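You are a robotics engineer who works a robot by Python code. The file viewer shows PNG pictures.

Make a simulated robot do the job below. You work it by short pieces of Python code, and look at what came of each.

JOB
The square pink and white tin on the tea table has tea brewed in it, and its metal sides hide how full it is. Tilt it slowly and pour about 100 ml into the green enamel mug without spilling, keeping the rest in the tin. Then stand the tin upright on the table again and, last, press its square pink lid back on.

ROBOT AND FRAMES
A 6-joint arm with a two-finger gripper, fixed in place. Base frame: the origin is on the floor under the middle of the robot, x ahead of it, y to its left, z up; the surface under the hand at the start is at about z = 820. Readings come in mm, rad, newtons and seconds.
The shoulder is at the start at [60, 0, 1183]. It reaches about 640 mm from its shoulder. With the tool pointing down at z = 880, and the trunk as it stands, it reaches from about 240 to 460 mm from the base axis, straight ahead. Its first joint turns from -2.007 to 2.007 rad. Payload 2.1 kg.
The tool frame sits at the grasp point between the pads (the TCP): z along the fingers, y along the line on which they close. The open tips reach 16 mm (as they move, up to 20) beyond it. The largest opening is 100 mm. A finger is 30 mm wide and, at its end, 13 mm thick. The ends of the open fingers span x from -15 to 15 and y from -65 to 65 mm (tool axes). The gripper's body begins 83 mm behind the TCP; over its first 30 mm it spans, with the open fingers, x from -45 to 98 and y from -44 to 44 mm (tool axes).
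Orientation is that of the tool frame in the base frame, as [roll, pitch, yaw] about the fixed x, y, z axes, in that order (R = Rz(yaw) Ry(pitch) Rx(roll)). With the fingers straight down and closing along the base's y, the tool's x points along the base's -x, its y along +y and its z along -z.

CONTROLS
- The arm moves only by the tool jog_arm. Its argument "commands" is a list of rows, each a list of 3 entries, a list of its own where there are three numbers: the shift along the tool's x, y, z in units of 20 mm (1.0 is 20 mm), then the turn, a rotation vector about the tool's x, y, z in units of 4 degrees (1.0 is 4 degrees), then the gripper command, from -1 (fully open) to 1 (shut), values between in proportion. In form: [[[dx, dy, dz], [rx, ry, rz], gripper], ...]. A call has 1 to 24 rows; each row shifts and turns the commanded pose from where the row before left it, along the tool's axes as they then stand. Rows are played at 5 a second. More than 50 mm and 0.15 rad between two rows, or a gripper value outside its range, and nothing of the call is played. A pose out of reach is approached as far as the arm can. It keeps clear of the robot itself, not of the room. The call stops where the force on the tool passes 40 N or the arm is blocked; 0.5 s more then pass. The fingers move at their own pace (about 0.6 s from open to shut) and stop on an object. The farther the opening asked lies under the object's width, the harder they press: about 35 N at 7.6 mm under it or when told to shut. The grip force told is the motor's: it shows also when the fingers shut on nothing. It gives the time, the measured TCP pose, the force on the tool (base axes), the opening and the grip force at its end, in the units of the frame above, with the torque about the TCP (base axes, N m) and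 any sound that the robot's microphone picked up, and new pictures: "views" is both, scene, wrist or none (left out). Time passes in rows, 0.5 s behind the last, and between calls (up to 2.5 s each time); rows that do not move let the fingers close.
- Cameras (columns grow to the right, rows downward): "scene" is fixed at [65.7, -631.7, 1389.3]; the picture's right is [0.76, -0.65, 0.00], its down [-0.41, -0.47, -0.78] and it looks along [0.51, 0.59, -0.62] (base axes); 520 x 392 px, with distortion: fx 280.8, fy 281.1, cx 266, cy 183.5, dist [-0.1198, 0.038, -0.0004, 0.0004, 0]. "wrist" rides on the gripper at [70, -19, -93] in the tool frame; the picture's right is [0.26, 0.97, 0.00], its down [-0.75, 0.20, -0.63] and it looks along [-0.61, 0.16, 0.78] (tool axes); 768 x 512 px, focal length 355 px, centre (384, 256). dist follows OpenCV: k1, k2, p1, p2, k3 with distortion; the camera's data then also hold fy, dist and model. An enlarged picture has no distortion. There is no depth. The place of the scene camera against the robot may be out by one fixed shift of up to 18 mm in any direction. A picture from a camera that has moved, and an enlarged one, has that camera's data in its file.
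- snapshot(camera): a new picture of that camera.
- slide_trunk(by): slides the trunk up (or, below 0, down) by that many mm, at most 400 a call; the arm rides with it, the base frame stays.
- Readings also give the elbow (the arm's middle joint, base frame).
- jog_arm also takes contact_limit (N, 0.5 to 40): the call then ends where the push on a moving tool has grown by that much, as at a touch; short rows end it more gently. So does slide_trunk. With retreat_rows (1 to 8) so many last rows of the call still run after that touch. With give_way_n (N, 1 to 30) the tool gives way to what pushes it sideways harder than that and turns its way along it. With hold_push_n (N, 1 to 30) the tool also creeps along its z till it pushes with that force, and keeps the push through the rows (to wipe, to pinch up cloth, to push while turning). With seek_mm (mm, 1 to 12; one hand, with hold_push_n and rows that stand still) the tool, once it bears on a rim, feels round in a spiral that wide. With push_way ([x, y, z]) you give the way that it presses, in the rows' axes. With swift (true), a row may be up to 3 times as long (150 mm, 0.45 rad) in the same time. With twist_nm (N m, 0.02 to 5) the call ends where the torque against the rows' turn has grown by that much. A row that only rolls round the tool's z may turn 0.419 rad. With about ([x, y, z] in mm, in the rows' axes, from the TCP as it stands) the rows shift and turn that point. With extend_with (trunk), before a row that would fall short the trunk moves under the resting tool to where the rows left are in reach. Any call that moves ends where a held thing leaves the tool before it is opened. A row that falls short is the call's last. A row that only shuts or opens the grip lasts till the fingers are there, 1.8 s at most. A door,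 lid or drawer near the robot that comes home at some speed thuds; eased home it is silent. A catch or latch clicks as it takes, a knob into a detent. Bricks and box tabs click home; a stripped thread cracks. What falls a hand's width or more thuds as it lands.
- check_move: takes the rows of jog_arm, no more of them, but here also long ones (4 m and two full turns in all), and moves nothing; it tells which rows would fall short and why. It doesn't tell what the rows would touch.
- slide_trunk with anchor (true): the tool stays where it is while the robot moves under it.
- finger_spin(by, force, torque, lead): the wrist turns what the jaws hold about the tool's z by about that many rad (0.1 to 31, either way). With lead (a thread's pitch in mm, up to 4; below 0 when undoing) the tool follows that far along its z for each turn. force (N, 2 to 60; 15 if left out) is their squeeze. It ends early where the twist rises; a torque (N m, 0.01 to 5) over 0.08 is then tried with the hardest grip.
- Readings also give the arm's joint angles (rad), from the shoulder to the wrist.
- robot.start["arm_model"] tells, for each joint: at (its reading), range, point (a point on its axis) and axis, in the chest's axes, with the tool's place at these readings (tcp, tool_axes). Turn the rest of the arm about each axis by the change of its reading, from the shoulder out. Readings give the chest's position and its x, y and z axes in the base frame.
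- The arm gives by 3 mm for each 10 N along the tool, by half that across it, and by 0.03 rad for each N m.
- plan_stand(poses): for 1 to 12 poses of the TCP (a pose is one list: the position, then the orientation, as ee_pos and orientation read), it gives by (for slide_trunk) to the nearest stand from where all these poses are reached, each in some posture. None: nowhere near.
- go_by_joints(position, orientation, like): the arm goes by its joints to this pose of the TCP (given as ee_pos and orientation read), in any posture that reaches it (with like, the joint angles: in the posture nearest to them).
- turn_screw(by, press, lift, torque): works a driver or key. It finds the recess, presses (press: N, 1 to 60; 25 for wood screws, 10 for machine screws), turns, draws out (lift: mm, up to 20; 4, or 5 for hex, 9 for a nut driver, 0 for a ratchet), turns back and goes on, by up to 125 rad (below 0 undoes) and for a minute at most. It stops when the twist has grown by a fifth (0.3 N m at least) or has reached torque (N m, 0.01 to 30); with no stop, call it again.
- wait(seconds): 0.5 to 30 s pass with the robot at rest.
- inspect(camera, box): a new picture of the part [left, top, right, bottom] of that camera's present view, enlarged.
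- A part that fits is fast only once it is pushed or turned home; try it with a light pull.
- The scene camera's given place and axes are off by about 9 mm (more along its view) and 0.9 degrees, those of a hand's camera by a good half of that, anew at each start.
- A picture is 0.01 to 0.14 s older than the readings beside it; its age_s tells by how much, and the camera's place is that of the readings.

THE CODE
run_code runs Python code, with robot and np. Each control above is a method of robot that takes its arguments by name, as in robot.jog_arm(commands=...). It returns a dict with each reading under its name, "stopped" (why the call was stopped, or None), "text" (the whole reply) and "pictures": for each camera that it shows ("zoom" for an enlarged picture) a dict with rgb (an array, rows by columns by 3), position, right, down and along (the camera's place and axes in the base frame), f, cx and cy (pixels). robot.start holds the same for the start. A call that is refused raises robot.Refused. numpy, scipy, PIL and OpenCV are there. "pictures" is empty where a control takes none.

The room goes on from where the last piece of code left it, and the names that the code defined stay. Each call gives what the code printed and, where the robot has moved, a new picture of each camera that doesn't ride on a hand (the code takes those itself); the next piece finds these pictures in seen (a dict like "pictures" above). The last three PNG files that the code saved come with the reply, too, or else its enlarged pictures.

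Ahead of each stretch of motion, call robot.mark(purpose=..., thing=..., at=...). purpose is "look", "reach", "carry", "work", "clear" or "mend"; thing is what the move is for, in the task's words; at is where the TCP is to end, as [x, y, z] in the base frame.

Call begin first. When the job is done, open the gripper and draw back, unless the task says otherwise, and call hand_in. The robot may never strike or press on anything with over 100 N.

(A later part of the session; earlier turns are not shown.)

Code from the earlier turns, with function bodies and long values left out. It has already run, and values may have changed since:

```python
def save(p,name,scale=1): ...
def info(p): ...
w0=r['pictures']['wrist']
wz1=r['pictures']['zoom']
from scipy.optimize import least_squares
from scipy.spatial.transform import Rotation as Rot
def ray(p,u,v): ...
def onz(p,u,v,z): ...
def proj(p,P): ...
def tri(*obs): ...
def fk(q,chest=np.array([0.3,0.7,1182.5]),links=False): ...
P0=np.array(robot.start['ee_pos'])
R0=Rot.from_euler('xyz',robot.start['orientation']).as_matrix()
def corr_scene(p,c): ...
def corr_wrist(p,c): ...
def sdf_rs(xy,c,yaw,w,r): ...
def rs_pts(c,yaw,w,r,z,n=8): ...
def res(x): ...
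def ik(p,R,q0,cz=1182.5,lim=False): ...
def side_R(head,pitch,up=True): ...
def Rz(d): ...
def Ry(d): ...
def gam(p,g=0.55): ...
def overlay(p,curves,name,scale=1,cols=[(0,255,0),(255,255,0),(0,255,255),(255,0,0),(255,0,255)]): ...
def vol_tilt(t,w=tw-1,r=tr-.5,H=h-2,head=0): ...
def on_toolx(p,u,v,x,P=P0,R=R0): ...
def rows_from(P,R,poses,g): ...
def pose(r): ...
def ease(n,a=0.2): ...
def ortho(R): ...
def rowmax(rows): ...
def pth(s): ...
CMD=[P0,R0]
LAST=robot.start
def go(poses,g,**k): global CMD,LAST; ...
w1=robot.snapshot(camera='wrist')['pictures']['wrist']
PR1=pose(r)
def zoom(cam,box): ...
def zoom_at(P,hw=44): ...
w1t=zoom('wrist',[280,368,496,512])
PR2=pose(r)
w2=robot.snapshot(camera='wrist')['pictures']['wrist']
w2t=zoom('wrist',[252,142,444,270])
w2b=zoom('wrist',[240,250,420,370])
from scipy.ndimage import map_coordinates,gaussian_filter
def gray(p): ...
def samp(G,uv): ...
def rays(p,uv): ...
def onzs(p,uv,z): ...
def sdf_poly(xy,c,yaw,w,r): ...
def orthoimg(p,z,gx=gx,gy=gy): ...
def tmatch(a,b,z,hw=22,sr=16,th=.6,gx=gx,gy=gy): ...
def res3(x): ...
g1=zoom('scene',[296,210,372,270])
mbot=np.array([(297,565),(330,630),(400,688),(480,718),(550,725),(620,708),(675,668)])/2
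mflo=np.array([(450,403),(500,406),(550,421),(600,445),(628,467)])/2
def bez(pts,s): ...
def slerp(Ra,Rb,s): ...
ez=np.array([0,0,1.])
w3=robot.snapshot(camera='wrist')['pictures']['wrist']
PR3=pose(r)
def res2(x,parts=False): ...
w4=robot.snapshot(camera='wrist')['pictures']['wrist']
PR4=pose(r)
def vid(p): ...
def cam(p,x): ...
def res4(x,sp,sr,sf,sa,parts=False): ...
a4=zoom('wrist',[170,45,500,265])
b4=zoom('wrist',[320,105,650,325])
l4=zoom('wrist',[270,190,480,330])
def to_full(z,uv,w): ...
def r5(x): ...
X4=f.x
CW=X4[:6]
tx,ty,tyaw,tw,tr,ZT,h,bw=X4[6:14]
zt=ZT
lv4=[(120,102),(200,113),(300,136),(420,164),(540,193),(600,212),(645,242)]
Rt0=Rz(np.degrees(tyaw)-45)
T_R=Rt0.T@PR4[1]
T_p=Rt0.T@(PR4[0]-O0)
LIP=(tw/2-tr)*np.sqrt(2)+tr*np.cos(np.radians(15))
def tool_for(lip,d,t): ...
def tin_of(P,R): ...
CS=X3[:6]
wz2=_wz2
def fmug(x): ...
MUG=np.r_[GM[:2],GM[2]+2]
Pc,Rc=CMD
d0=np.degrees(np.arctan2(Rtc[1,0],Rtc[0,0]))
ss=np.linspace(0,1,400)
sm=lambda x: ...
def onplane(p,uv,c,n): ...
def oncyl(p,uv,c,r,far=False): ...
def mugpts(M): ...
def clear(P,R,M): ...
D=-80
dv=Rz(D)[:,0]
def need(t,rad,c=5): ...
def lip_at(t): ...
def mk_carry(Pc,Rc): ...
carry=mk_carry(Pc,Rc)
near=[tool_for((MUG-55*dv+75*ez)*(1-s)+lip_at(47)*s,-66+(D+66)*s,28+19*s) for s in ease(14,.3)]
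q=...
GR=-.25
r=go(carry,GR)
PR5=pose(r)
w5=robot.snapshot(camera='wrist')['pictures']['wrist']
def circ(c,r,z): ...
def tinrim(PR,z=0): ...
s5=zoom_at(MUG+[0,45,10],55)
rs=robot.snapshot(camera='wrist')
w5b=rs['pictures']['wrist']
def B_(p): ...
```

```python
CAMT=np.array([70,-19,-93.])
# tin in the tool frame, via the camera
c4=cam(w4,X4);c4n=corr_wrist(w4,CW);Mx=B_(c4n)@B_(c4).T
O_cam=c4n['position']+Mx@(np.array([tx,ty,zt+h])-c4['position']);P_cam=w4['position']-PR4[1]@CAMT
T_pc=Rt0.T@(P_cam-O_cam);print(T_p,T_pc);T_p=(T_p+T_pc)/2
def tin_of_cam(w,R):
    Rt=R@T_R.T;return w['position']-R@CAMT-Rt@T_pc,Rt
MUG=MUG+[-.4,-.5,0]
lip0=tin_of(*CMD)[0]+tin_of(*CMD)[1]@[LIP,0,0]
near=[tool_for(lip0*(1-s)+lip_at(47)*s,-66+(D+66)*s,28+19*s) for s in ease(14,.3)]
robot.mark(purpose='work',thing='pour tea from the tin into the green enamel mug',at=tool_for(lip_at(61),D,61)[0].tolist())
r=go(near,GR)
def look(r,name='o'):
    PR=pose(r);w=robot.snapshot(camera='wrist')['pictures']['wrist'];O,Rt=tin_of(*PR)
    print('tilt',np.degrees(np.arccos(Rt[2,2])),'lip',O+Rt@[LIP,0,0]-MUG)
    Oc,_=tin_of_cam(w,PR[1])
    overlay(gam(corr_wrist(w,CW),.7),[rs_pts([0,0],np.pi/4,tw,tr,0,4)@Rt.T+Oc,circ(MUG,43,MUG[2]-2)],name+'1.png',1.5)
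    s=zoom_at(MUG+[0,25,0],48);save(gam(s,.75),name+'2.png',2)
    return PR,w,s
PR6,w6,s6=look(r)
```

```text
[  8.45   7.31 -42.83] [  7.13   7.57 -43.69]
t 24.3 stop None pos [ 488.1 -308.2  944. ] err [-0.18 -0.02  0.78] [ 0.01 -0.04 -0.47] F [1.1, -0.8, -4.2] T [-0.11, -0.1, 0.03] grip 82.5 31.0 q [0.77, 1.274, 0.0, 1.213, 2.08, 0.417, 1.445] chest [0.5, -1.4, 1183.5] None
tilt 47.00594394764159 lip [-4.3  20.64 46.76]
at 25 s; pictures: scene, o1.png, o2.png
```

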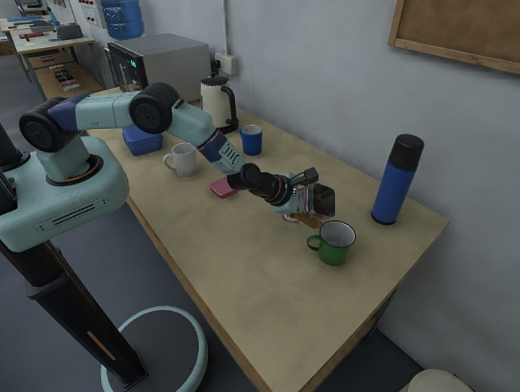

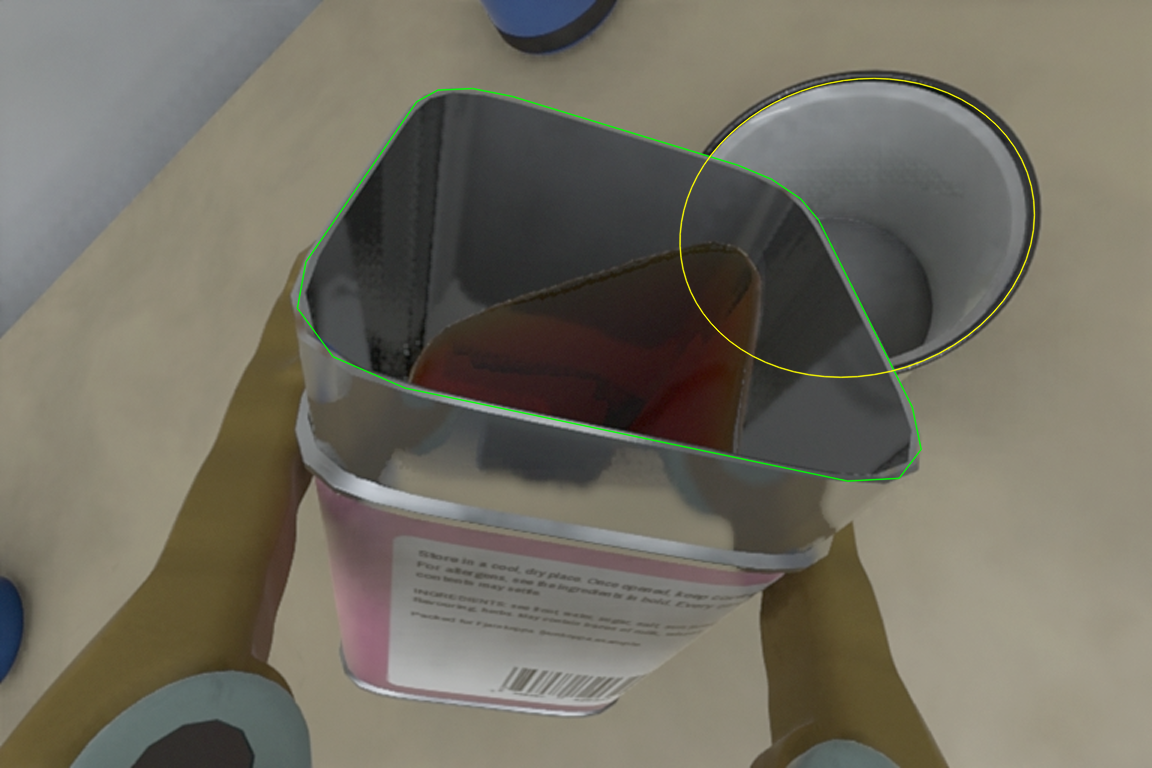

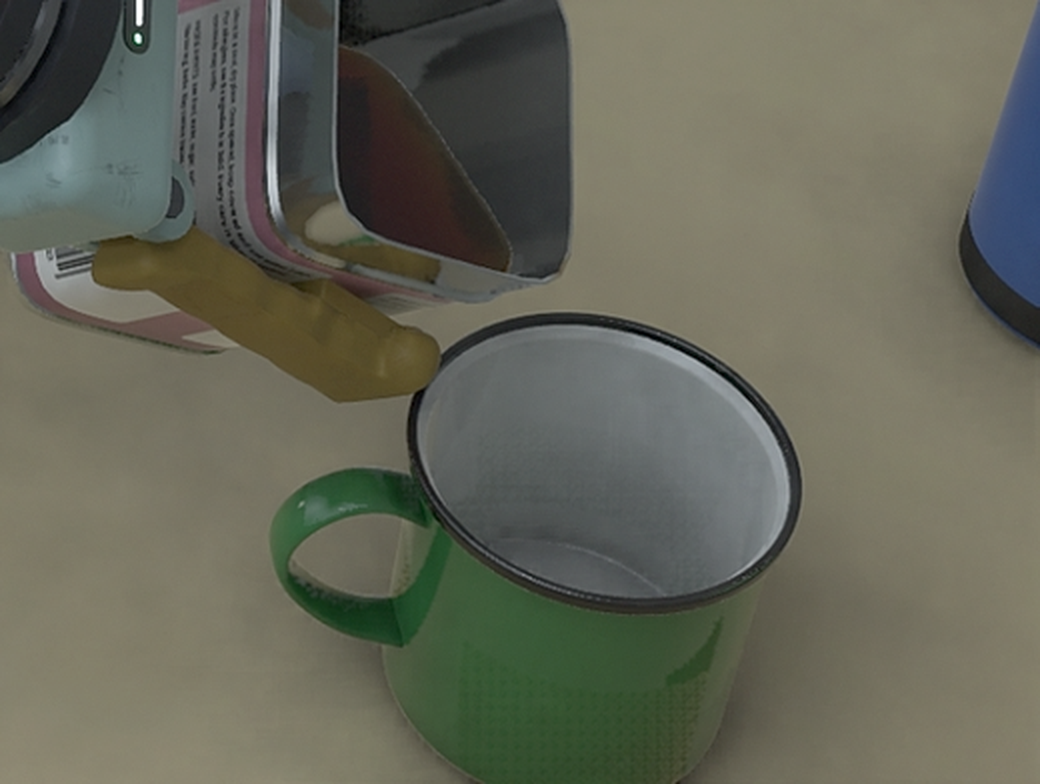

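```python
gg=np.arange(-46,46,.25);xx,yy=np.meshgrid(gg,gg);XY=np.c_[xx.ravel(),yy.ravel()];XY=XY[sdf_poly(XY,[0,0],np.pi/4,tw-.8,tr-.4)<0]
HI=h-2.5;AREA=len(XY)*.0625
def vol_plane(Rt,dz): return np.clip((dz-XY@Rt[2,:2])/Rt[2,2]+HI,0,HI).sum()*.0625/1000
def tea(w,R,uv):
    O,Rt=tin_of_cam(w,R);c=corr_wrist(w,CW)
    fl=least_squares(lambda z:sdf_poly((onzs(c,uv,z[0])-O)@Rt,[0,0],np.pi/4,tw-.8,tr-.4),[O[2]-45]);dz=fl.x[0]-O[2]
    return dict(vol=vol_plane(Rt,dz),head=dz-Rt[2,0]*(LIP-.4),dz=dz,res=fl.fun)
print(AREA,tea(l4,PR4[1],lv4))
print(tea(w6,PR6[1],np.array([(445,327),(500,304),(600,272),(690,245),(730,242),(758,266),(762,300),(752,370),(742,440)])/1.5))
for t in range(50,66):print(t,round(vol_plane(Ry(t),-np.sin(np.radians(t))*(LIP-.4))),end='; ')
MUG=MUG+[.7,-.8,0]
r=go([tool_for(lip_at(t),D,t) for t in 47+7.5*ease(20,.12)],GR)
PR7,w7,s7=look(r)
```

```text
4951.3125 {'vol': np.float64(263.448594377003), 'head': np.float64(-57.335536478104814), 'dz': np.float64(-57.335536478104814), 'res': array([ 0.18,  0.11,  0.06, -0.06, -0.34, -0.06,  0.1 ])}
{'vol': np.float64(238.9376010084308), 'head': np.float64(-9.776009609548574), 'dz': np.float64(-42.47418276393421), 'res': array([ 0.33, -0.04,  0.29,  0.21, -0.04, -0.57, -0.5 , -0.24,  0.02])}
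50 284; 51 274; 52 264; 53 254; 54 244; 55 233; 56 223; 57 212; 58 201; 59 191; 60 180; 61 169; 62 159; 63 149; 64 139; 65 129; t 29.6 stop None pos [ 490.6 -309.5  944.5] err [ 1.59 -0.33  0.18] [-0.11 -0.   -0.25] F [-0.5, 1.0, -3.5] T [-0.09, -0.03, -0.02] grip 82.5 30.9 q [0.801, 1.312, 0.0, 1.056, 1.574, 0.435, 2.023] chest [0.6, -1.5, 1183.5] None
tilt 54.389792318943144 lip [-2.31 20.33 39.92]
at 31 s; pictures: scene, o1.png, o2.png
```

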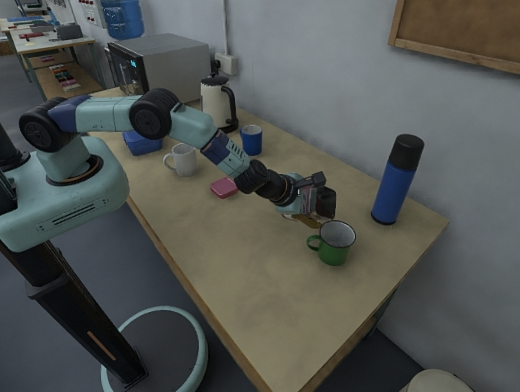

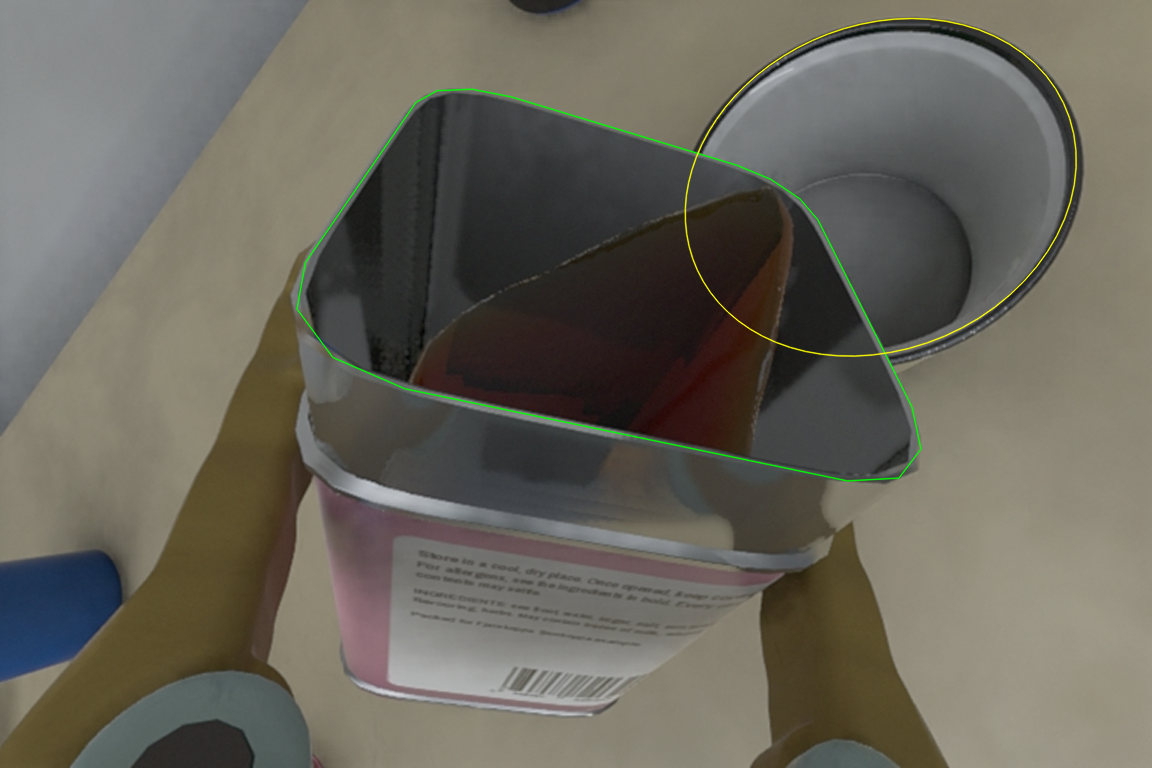

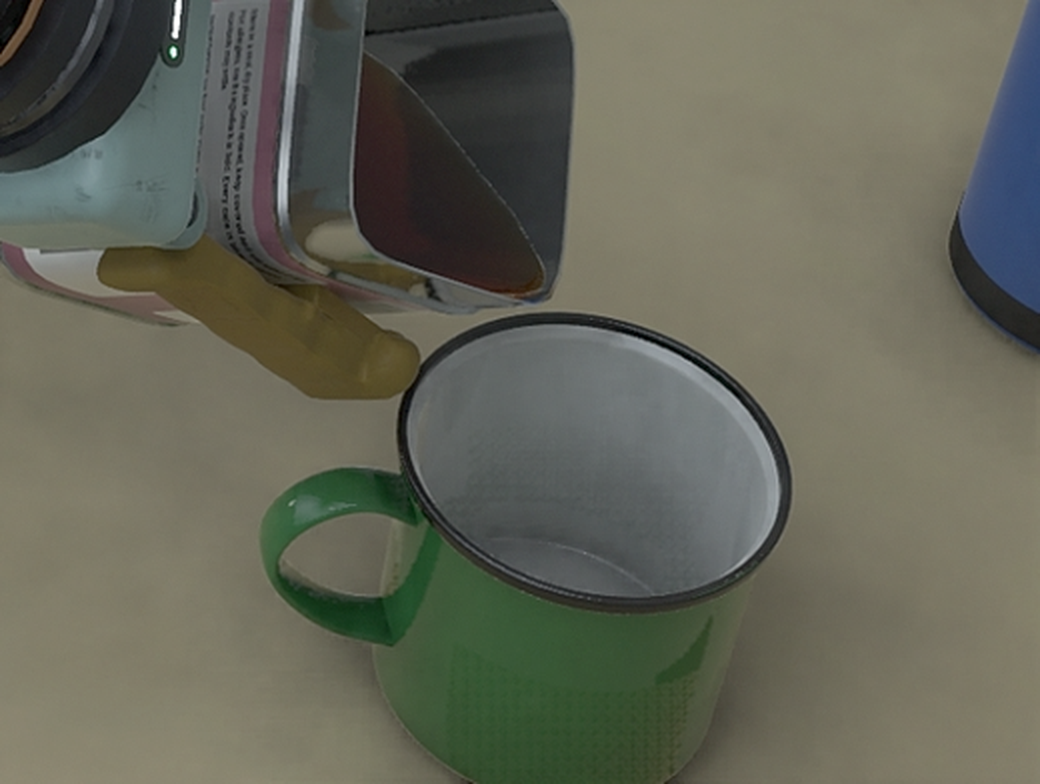

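```python
m7=zoom('wrist',[450,5,750,245]);save(gam(m7,.7),'m7.png',1.5)
r=go([tool_for(lip_at(t),D,t) for t in 54.5+6.5*ease(22,.1)],GR)
PR8,w8,s8=look(r)
```

```text
t 35.3 stop None pos [ 489.  -310.1  945.3] err [-0.18  0.02 -0.68] [-0.27 -0.    0.06] F [1.3, 0.3, -3.7] T [-0.08, -0.04, -0.03] grip 82.5 31.2 q [0.826, 1.374, 0.0, 0.873, 1.211, 0.536, 2.461] chest [0.4, -1.4, 1183.5] None
tilt 60.73294470749013 lip [-3.77 20.65 34.47]
at 36 s; pictures: scene, m7.png, o1.png, o2.png
```

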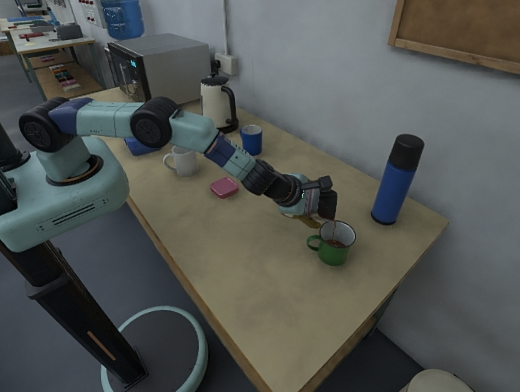

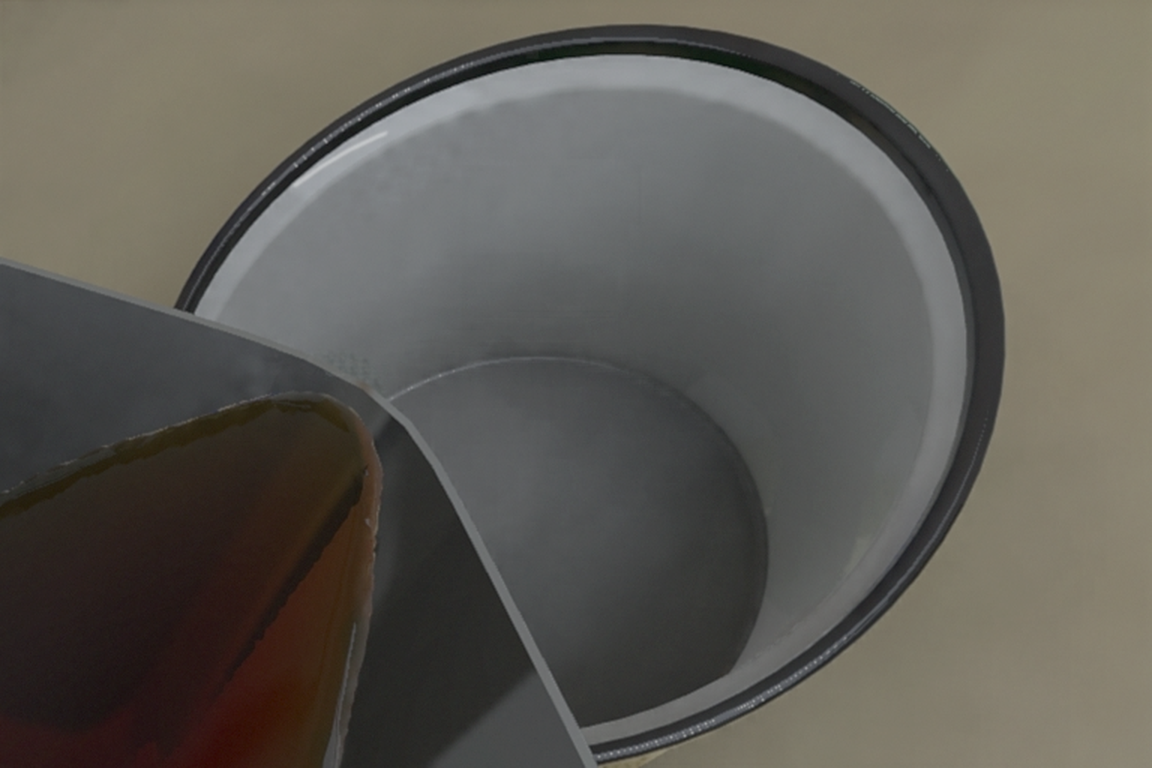

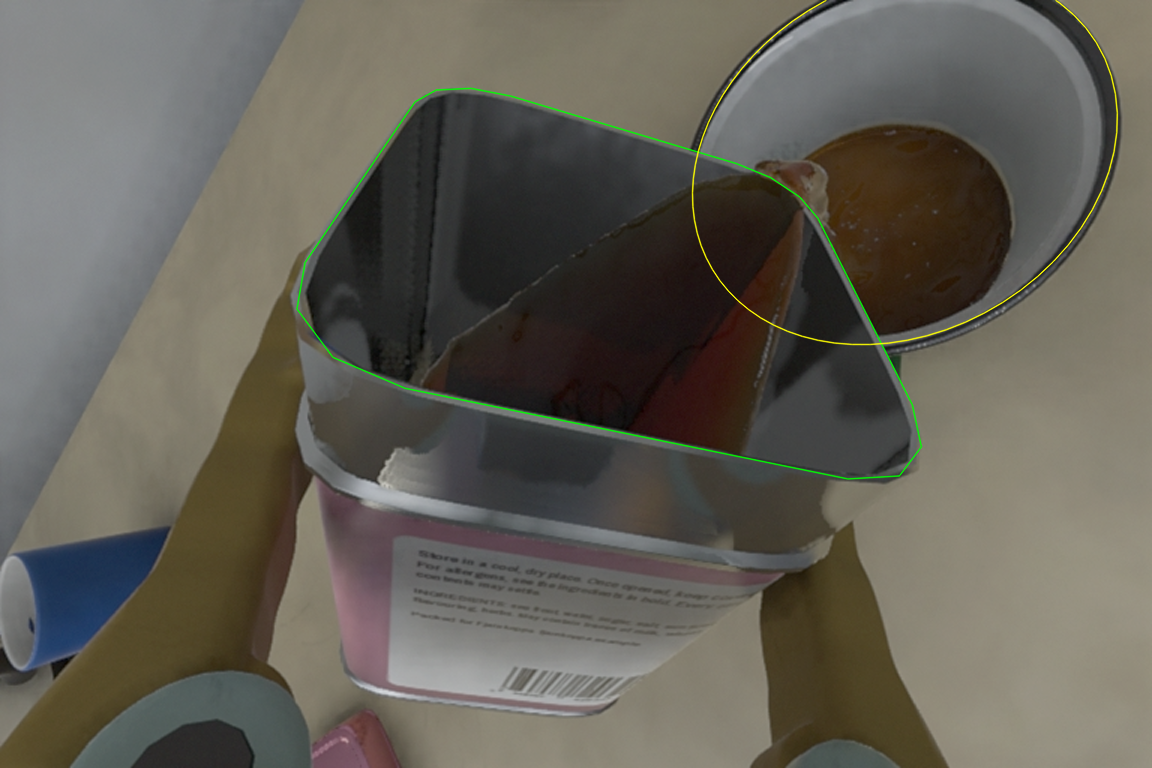

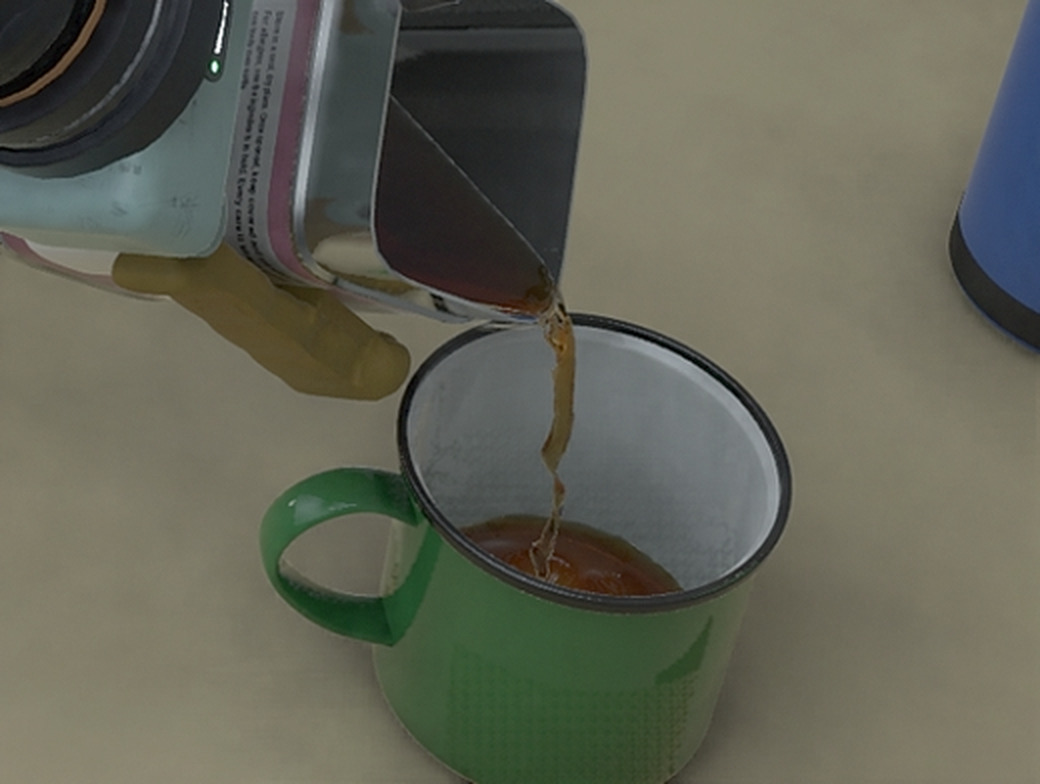

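```python
m9=zoom('wrist',[450,0,762,240]);g9=zoom('scene',[296,210,372,270])
wo=np.array([(178,302),(230,216),(330,125),(480,50),(630,24),(780,47),(900,108),(975,205),(1005,340),(980,480),(905,605),(800,690),(660,752)])/1.5
wf=np.array([(400,394),(460,366),(530,356),(600,362),(670,388),(725,436),(760,500),(768,560),(757,625),(735,668)])/1.5
ww=np.array([(225,305),(300,205),(420,125),(600,87),(760,113),(870,190),(928,300),(930,420)])/1.5
so=np.array([(323,275),(345,202),(410,151),(510,131),(620,148),(720,206),(778,278),(795,345),(775,415)])/2
def cen(p,x,i):
    return (corr_wrist(p,CW),x[0:2]) if i==0 else (corr_scene(p,CS),x[2:4])
def rad(p,x,i,uv,z):
    c,m=cen(p,x,i);return np.linalg.norm(onzs(c,uv,z)[:,:2]-m,axis=1)
def fm(x):
    zr,ro,zf,rf=x[4:8]
    return np.r_[(rad(m7,x,0,wo,zr)-ro)/.2,(rad(g1,x,1,so,zr)-ro)/.3,(rad(m7,x,0,wf,zf)-rf)/.3,(rad(g1,x,1,mflo,zf)-rf)/.4,(x[:2]-x[2:4])/1.5,(rad(g1,x,1,mbot,ZT+2)-x[8])/.6]
f=least_squares(fm,[*MUG[:2],*MUG[:2],897,45,823,38,41]);XM=f.x;print(XM,np.sqrt(np.diag(np.linalg.inv(f.jac.T@f.jac))),np.abs(f.fun).max())
f=least_squares(lambda y:rad(m7,XM,0,ww,y[0])-y[1],[890,39]);print('wall top',f.x,f.fun)
wl=np.array([(815,153),(850,132),(900,123),(950,134),(990,165),(1012,215),(1008,260),(990,293)])/1.5
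sl=np.array([(480,520),(520,514),(570,521),(620,540),(665,570)])/2
for p,i,uv in((w8,0,wl),(s8,1,sl)):
    f=least_squares(lambda y:rad(p,XM,i,uv,y[0])-XM[7],[835]);print(f.x-XM[6],(f.x-XM[6])*np.pi*XM[7]**2/1000,f.fun)
save(gam(m9,.7),'m9.png',1.5);save(gam(g9,.75),'g9.png',2)
```

```text
[ 493.5  -385.2   493.73 -386.47  899.71   44.2   822.47   39.49   40.2 ] [0.16 0.19 0.39 0.24 0.53 0.15 0.69 0.21 0.39] 1.9808601548707827
wall top [896.77  39.26] [-0.14  0.39  0.35 -0.37 -0.15 -0.1  -0.02  0.06]
[5.96] [29.17] [-0.3   0.81  0.66 -0.16 -0.89 -0.75 -0.28 -0.27]
[9.59] [46.97] [-0.81  0.01  0.03  0.17  0.57]
at 39 s; pictures: m9.png, g9.png
```

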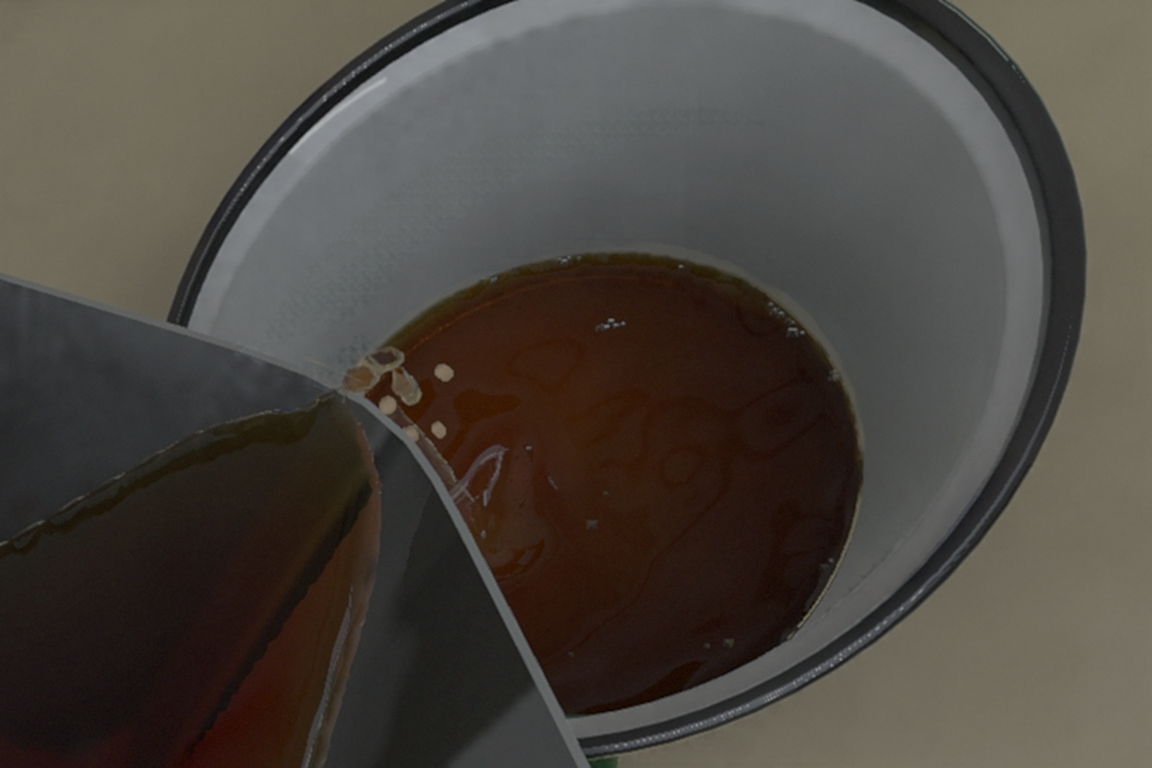

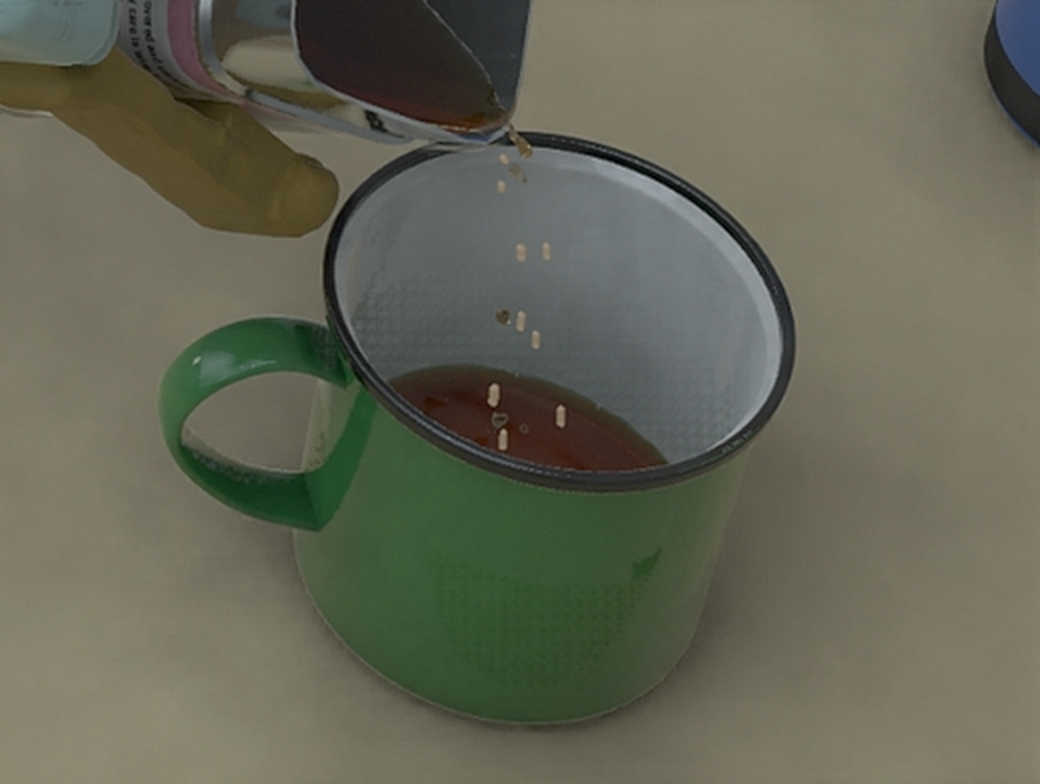

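```python
RI=39.3
def lev_scene(p,uv):
    g=lambda p,uv:least_squares(lambda y:rad(p,XM,1,uv,y[0])-RI,[835]);a=g(p,np.array(uv)/2);b=g(g1,mflo);return (a.x-b.x)[0],a.fun
def lev_wrist(p,ro,uv):
    def g(p,ro,uv):
        x=XM.copy();x[:2]=least_squares(lambda y:rad(p,np.r_[y,0,0],0,ro,XM[4])-XM[5],XM[:2]).x
        return least_squares(lambda y:rad(p,x,0,uv,y[0])-RI,[835])
    a=g(p,np.array(ro)/1.5,np.array(uv)/1.5);b=g(m7,wo,wf);return (a.x-b.x)[0],a.fun
a=lev_scene(g9,[(420,369),(460,365),(520,372),(580,393),(630,423),(662,455)])
b=lev_wrist(m9,[(168,318),(215,205),(300,102),(440,3),(1030,80),(1075,180),(1086,275),(1060,410),(990,545),(880,650),(750,722),(620,756)],[(400,330),(470,285),(560,258),(640,252),(720,270),(790,310),(845,385),(864,470),(845,555),(805,622)])
K=np.pi*RI**2/1000;print(a,b,a[0]*K,b[0]*K)
Vn=(a[0]+b[0])/2*K;assert 45<Vn<75
t1=min(61+(97-Vn)/10.2,64.8);print('to',t1)
r=go([tool_for(lip_at(t),D,t) for t in 61+(t1-61)*ease(11,.1)],GR)
PR10,w10,s10=look(r)
```

```text
(np.float64(11.858634016081396), array([ 0.5 ,  0.32, -0.08, -0.29, -0.11, -0.35])) (np.float64(11.443794921703216), array([ 0.1 ,  0.12, -0.25,  0.01, -0.07,  0.04, -0.06,  0.2 ,  0.07, -0.03])) 57.53997109886258 55.52710608685284
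to 64.8
t 44.0 stop None pos [ 489.5 -311.3  947.2] err [ 0.16 -0.3  -0.58] [-0.06 -0.11 -0.06] F [-0.5, 1.0, -3.8] T [-0.08, -0.04, 0.02] grip 82.5 31.3 q [0.841, 1.422, 0.0, 0.73, 1.052, 0.628, 2.681] chest [0.4, -1.4, 1183.5] None
tilt 64.72720871436685 lip [-3.51 20.36 32.48]
at 45 s; pictures: scene, o1.png, o2.png
```

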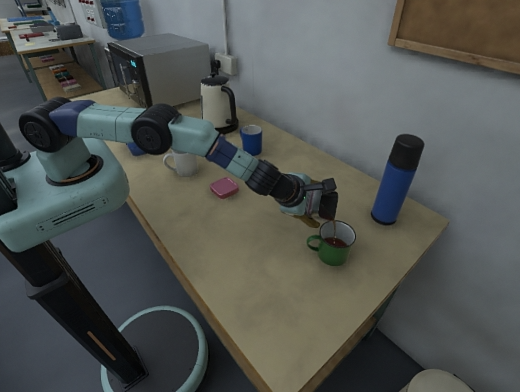

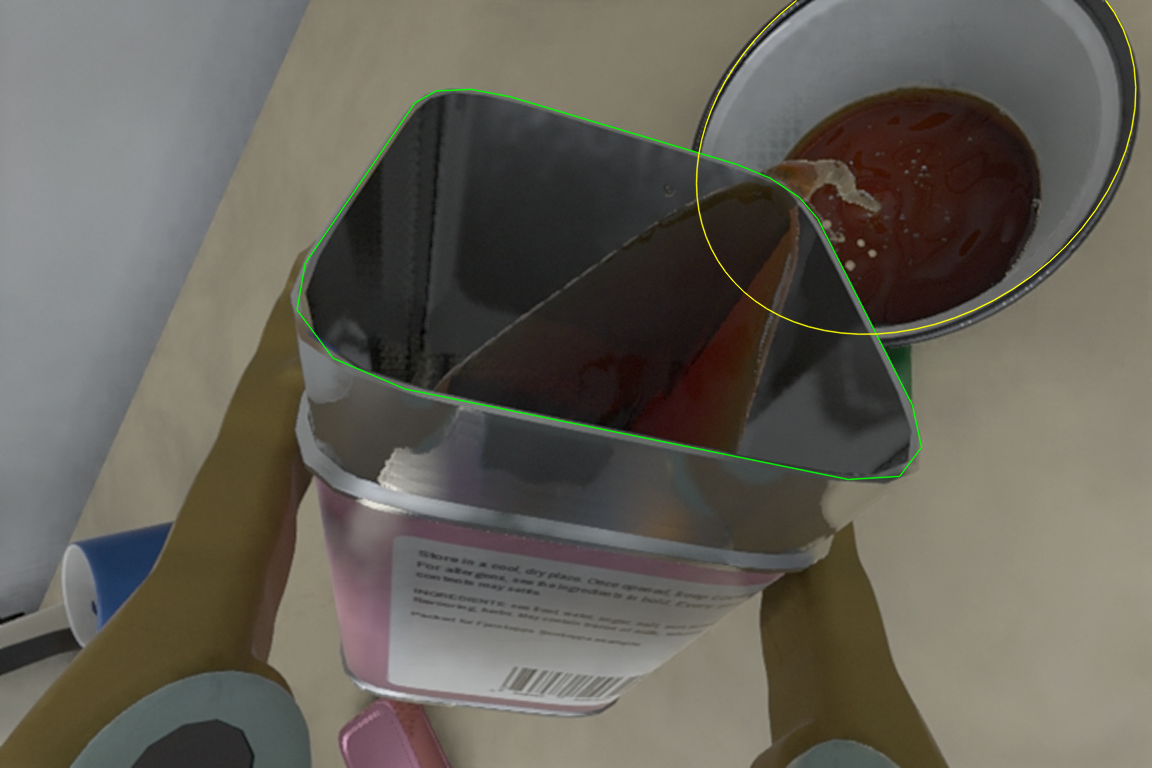

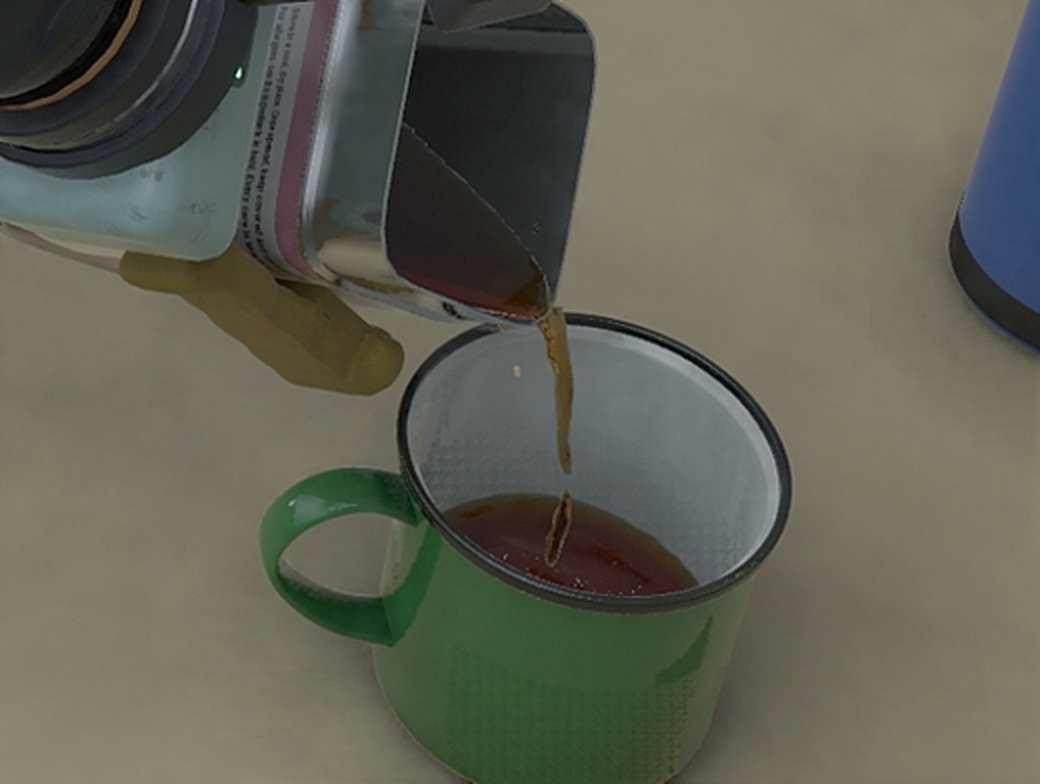

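```python
def auto_lev(p):
    c=corr_scene(p,CS);Bl=gaussian_filter(np.asarray(p['rgb'])[...,2].astype(float),1);zs=np.arange(862,826,-.1);out=[]
    for a in np.radians(np.arange(5,56,3)):
        v=samp(Bl,proj(c,np.c_[np.full(len(zs),XM[2]+RI*np.cos(a)),np.full(len(zs),XM[3]+RI*np.sin(a)),zs]));out.append(zs[np.argmin(v[10:]-v[:-10])+5])
    return np.median(out)
zf_s=least_squares(lambda y:rad(g1,XM,1,mflo,y[0])-RI,[825]).x[0]
g11=zoom('scene',[296,210,372,270]);m11=zoom('wrist',[450,0,768,240])
V11=(auto_lev(g11)-zf_s)*K;print((auto_lev(g9)-zf_s)*K,(auto_lev(s10)-zf_s)*K,V11)
save(gam(m11,.7),'m9.png',1.5);save(gam(g11,.75),'g9.png',2)
if V11>=97:
    r=go([tool_for(lip_at(t),D,t) for t in t1+(47-t1)*ease(8,.25)],GR);print('tilted back')
```

```text
54.35997808135609 83.9581445503745 97.0589723317433
t 50.6 stop None pos [ 489.8 -308.9  942.6] err [ 0.82  0.08 -0.62] [-0.16  0.14 -0.01] F [-0.3, -0.1, -3.8] T [-0.09, -0.04, 0.0] grip 82.5 31.0 q [0.775, 1.285, 0.0, 1.183, 2.026, 0.408, 1.492] chest [0.3, -1.3, 1183.5] None
tilted back
at 51 s; pictures: scene, m9.png, g9.png
```

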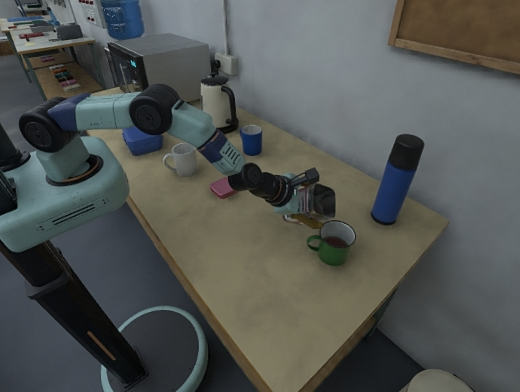

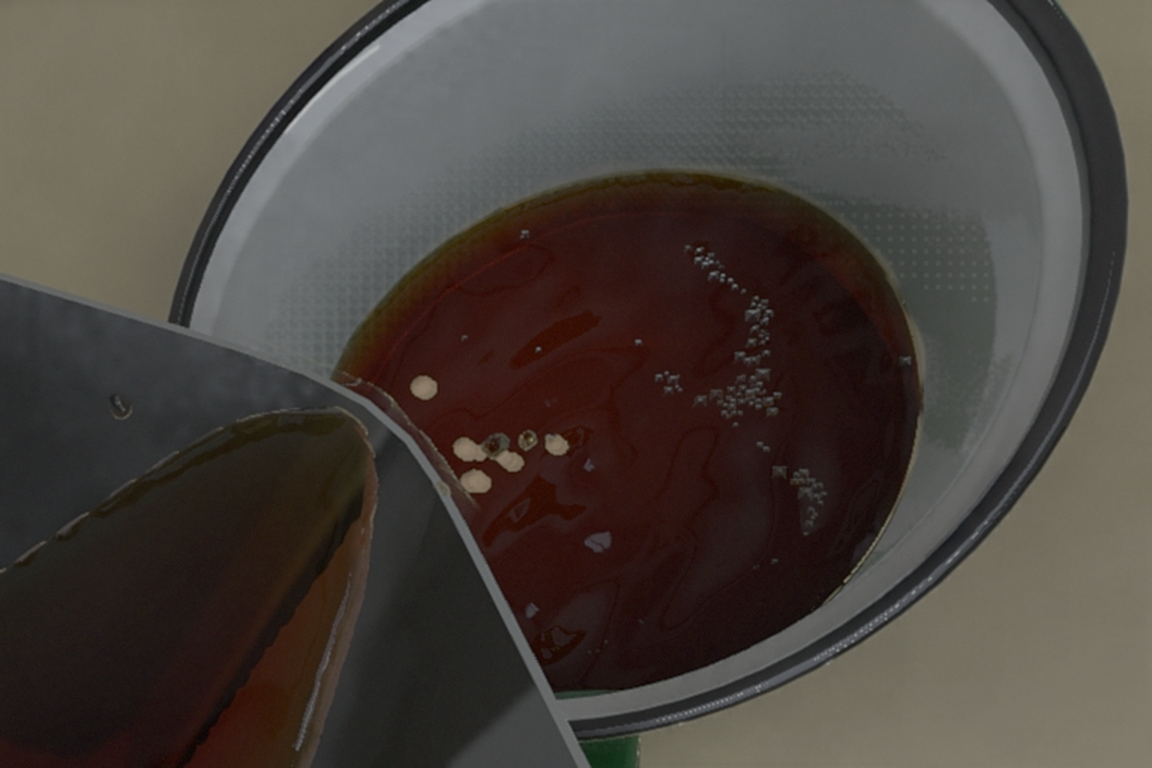

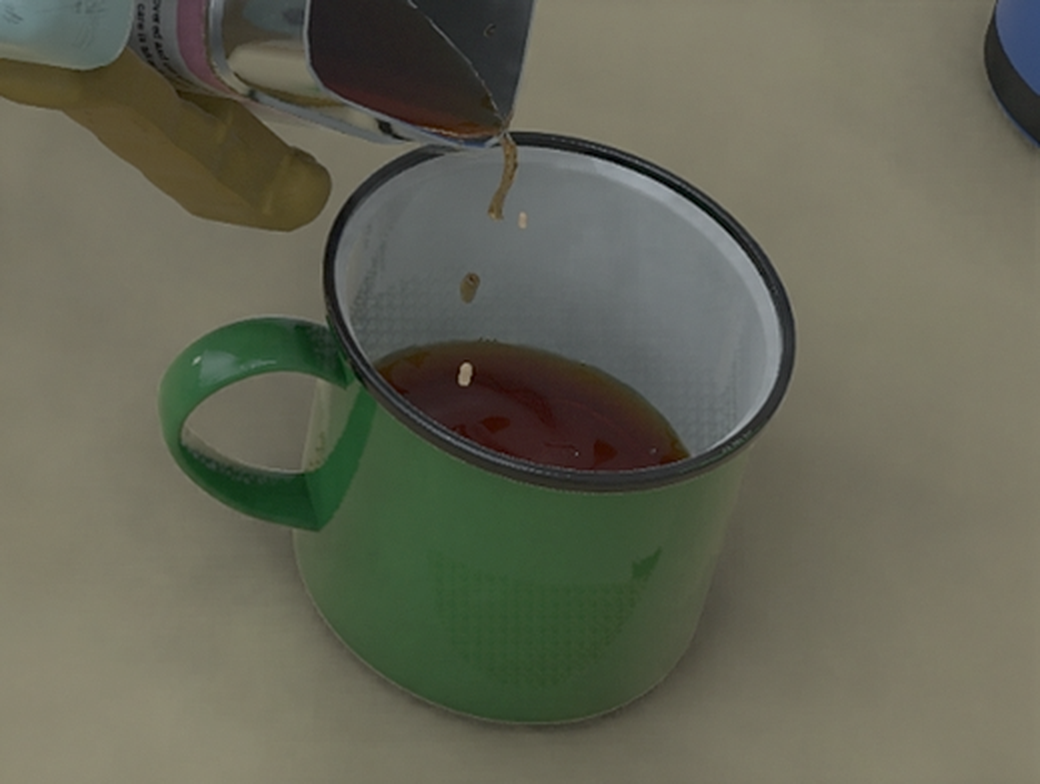

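```python
PR12,w12,s12=look(r)
g12=zoom('scene',[296,210,372,270]);print((auto_lev(g12)-zf_s)*K)
b=lev_wrist(m11,[(168,318),(205,210),(280,95),(380,3),(1060,8),(1105,85),(1127,200),(1110,335),(1050,465),(970,565),(870,645),(750,707),(620,738)],[(360,330),(430,255),(520,201),(620,174),(700,172),(790,196),(865,250),(910,325),(921,410),(897,510),(850,578)]);print(b,b[0]*K)
```

```text
tilt 46.86247494838629 lip [-2.83 20.76 45.54]
107.2485050505857
(np.float64(19.958109417469018), array([ 0.15,  0.16,  0.09, -0.09, -0.05, -0.08, -0.13, -0.12, -0.14,  0.11, -0.19])) 96.83990900737669
at 51 s; pictures: o1.png, o2.png
```

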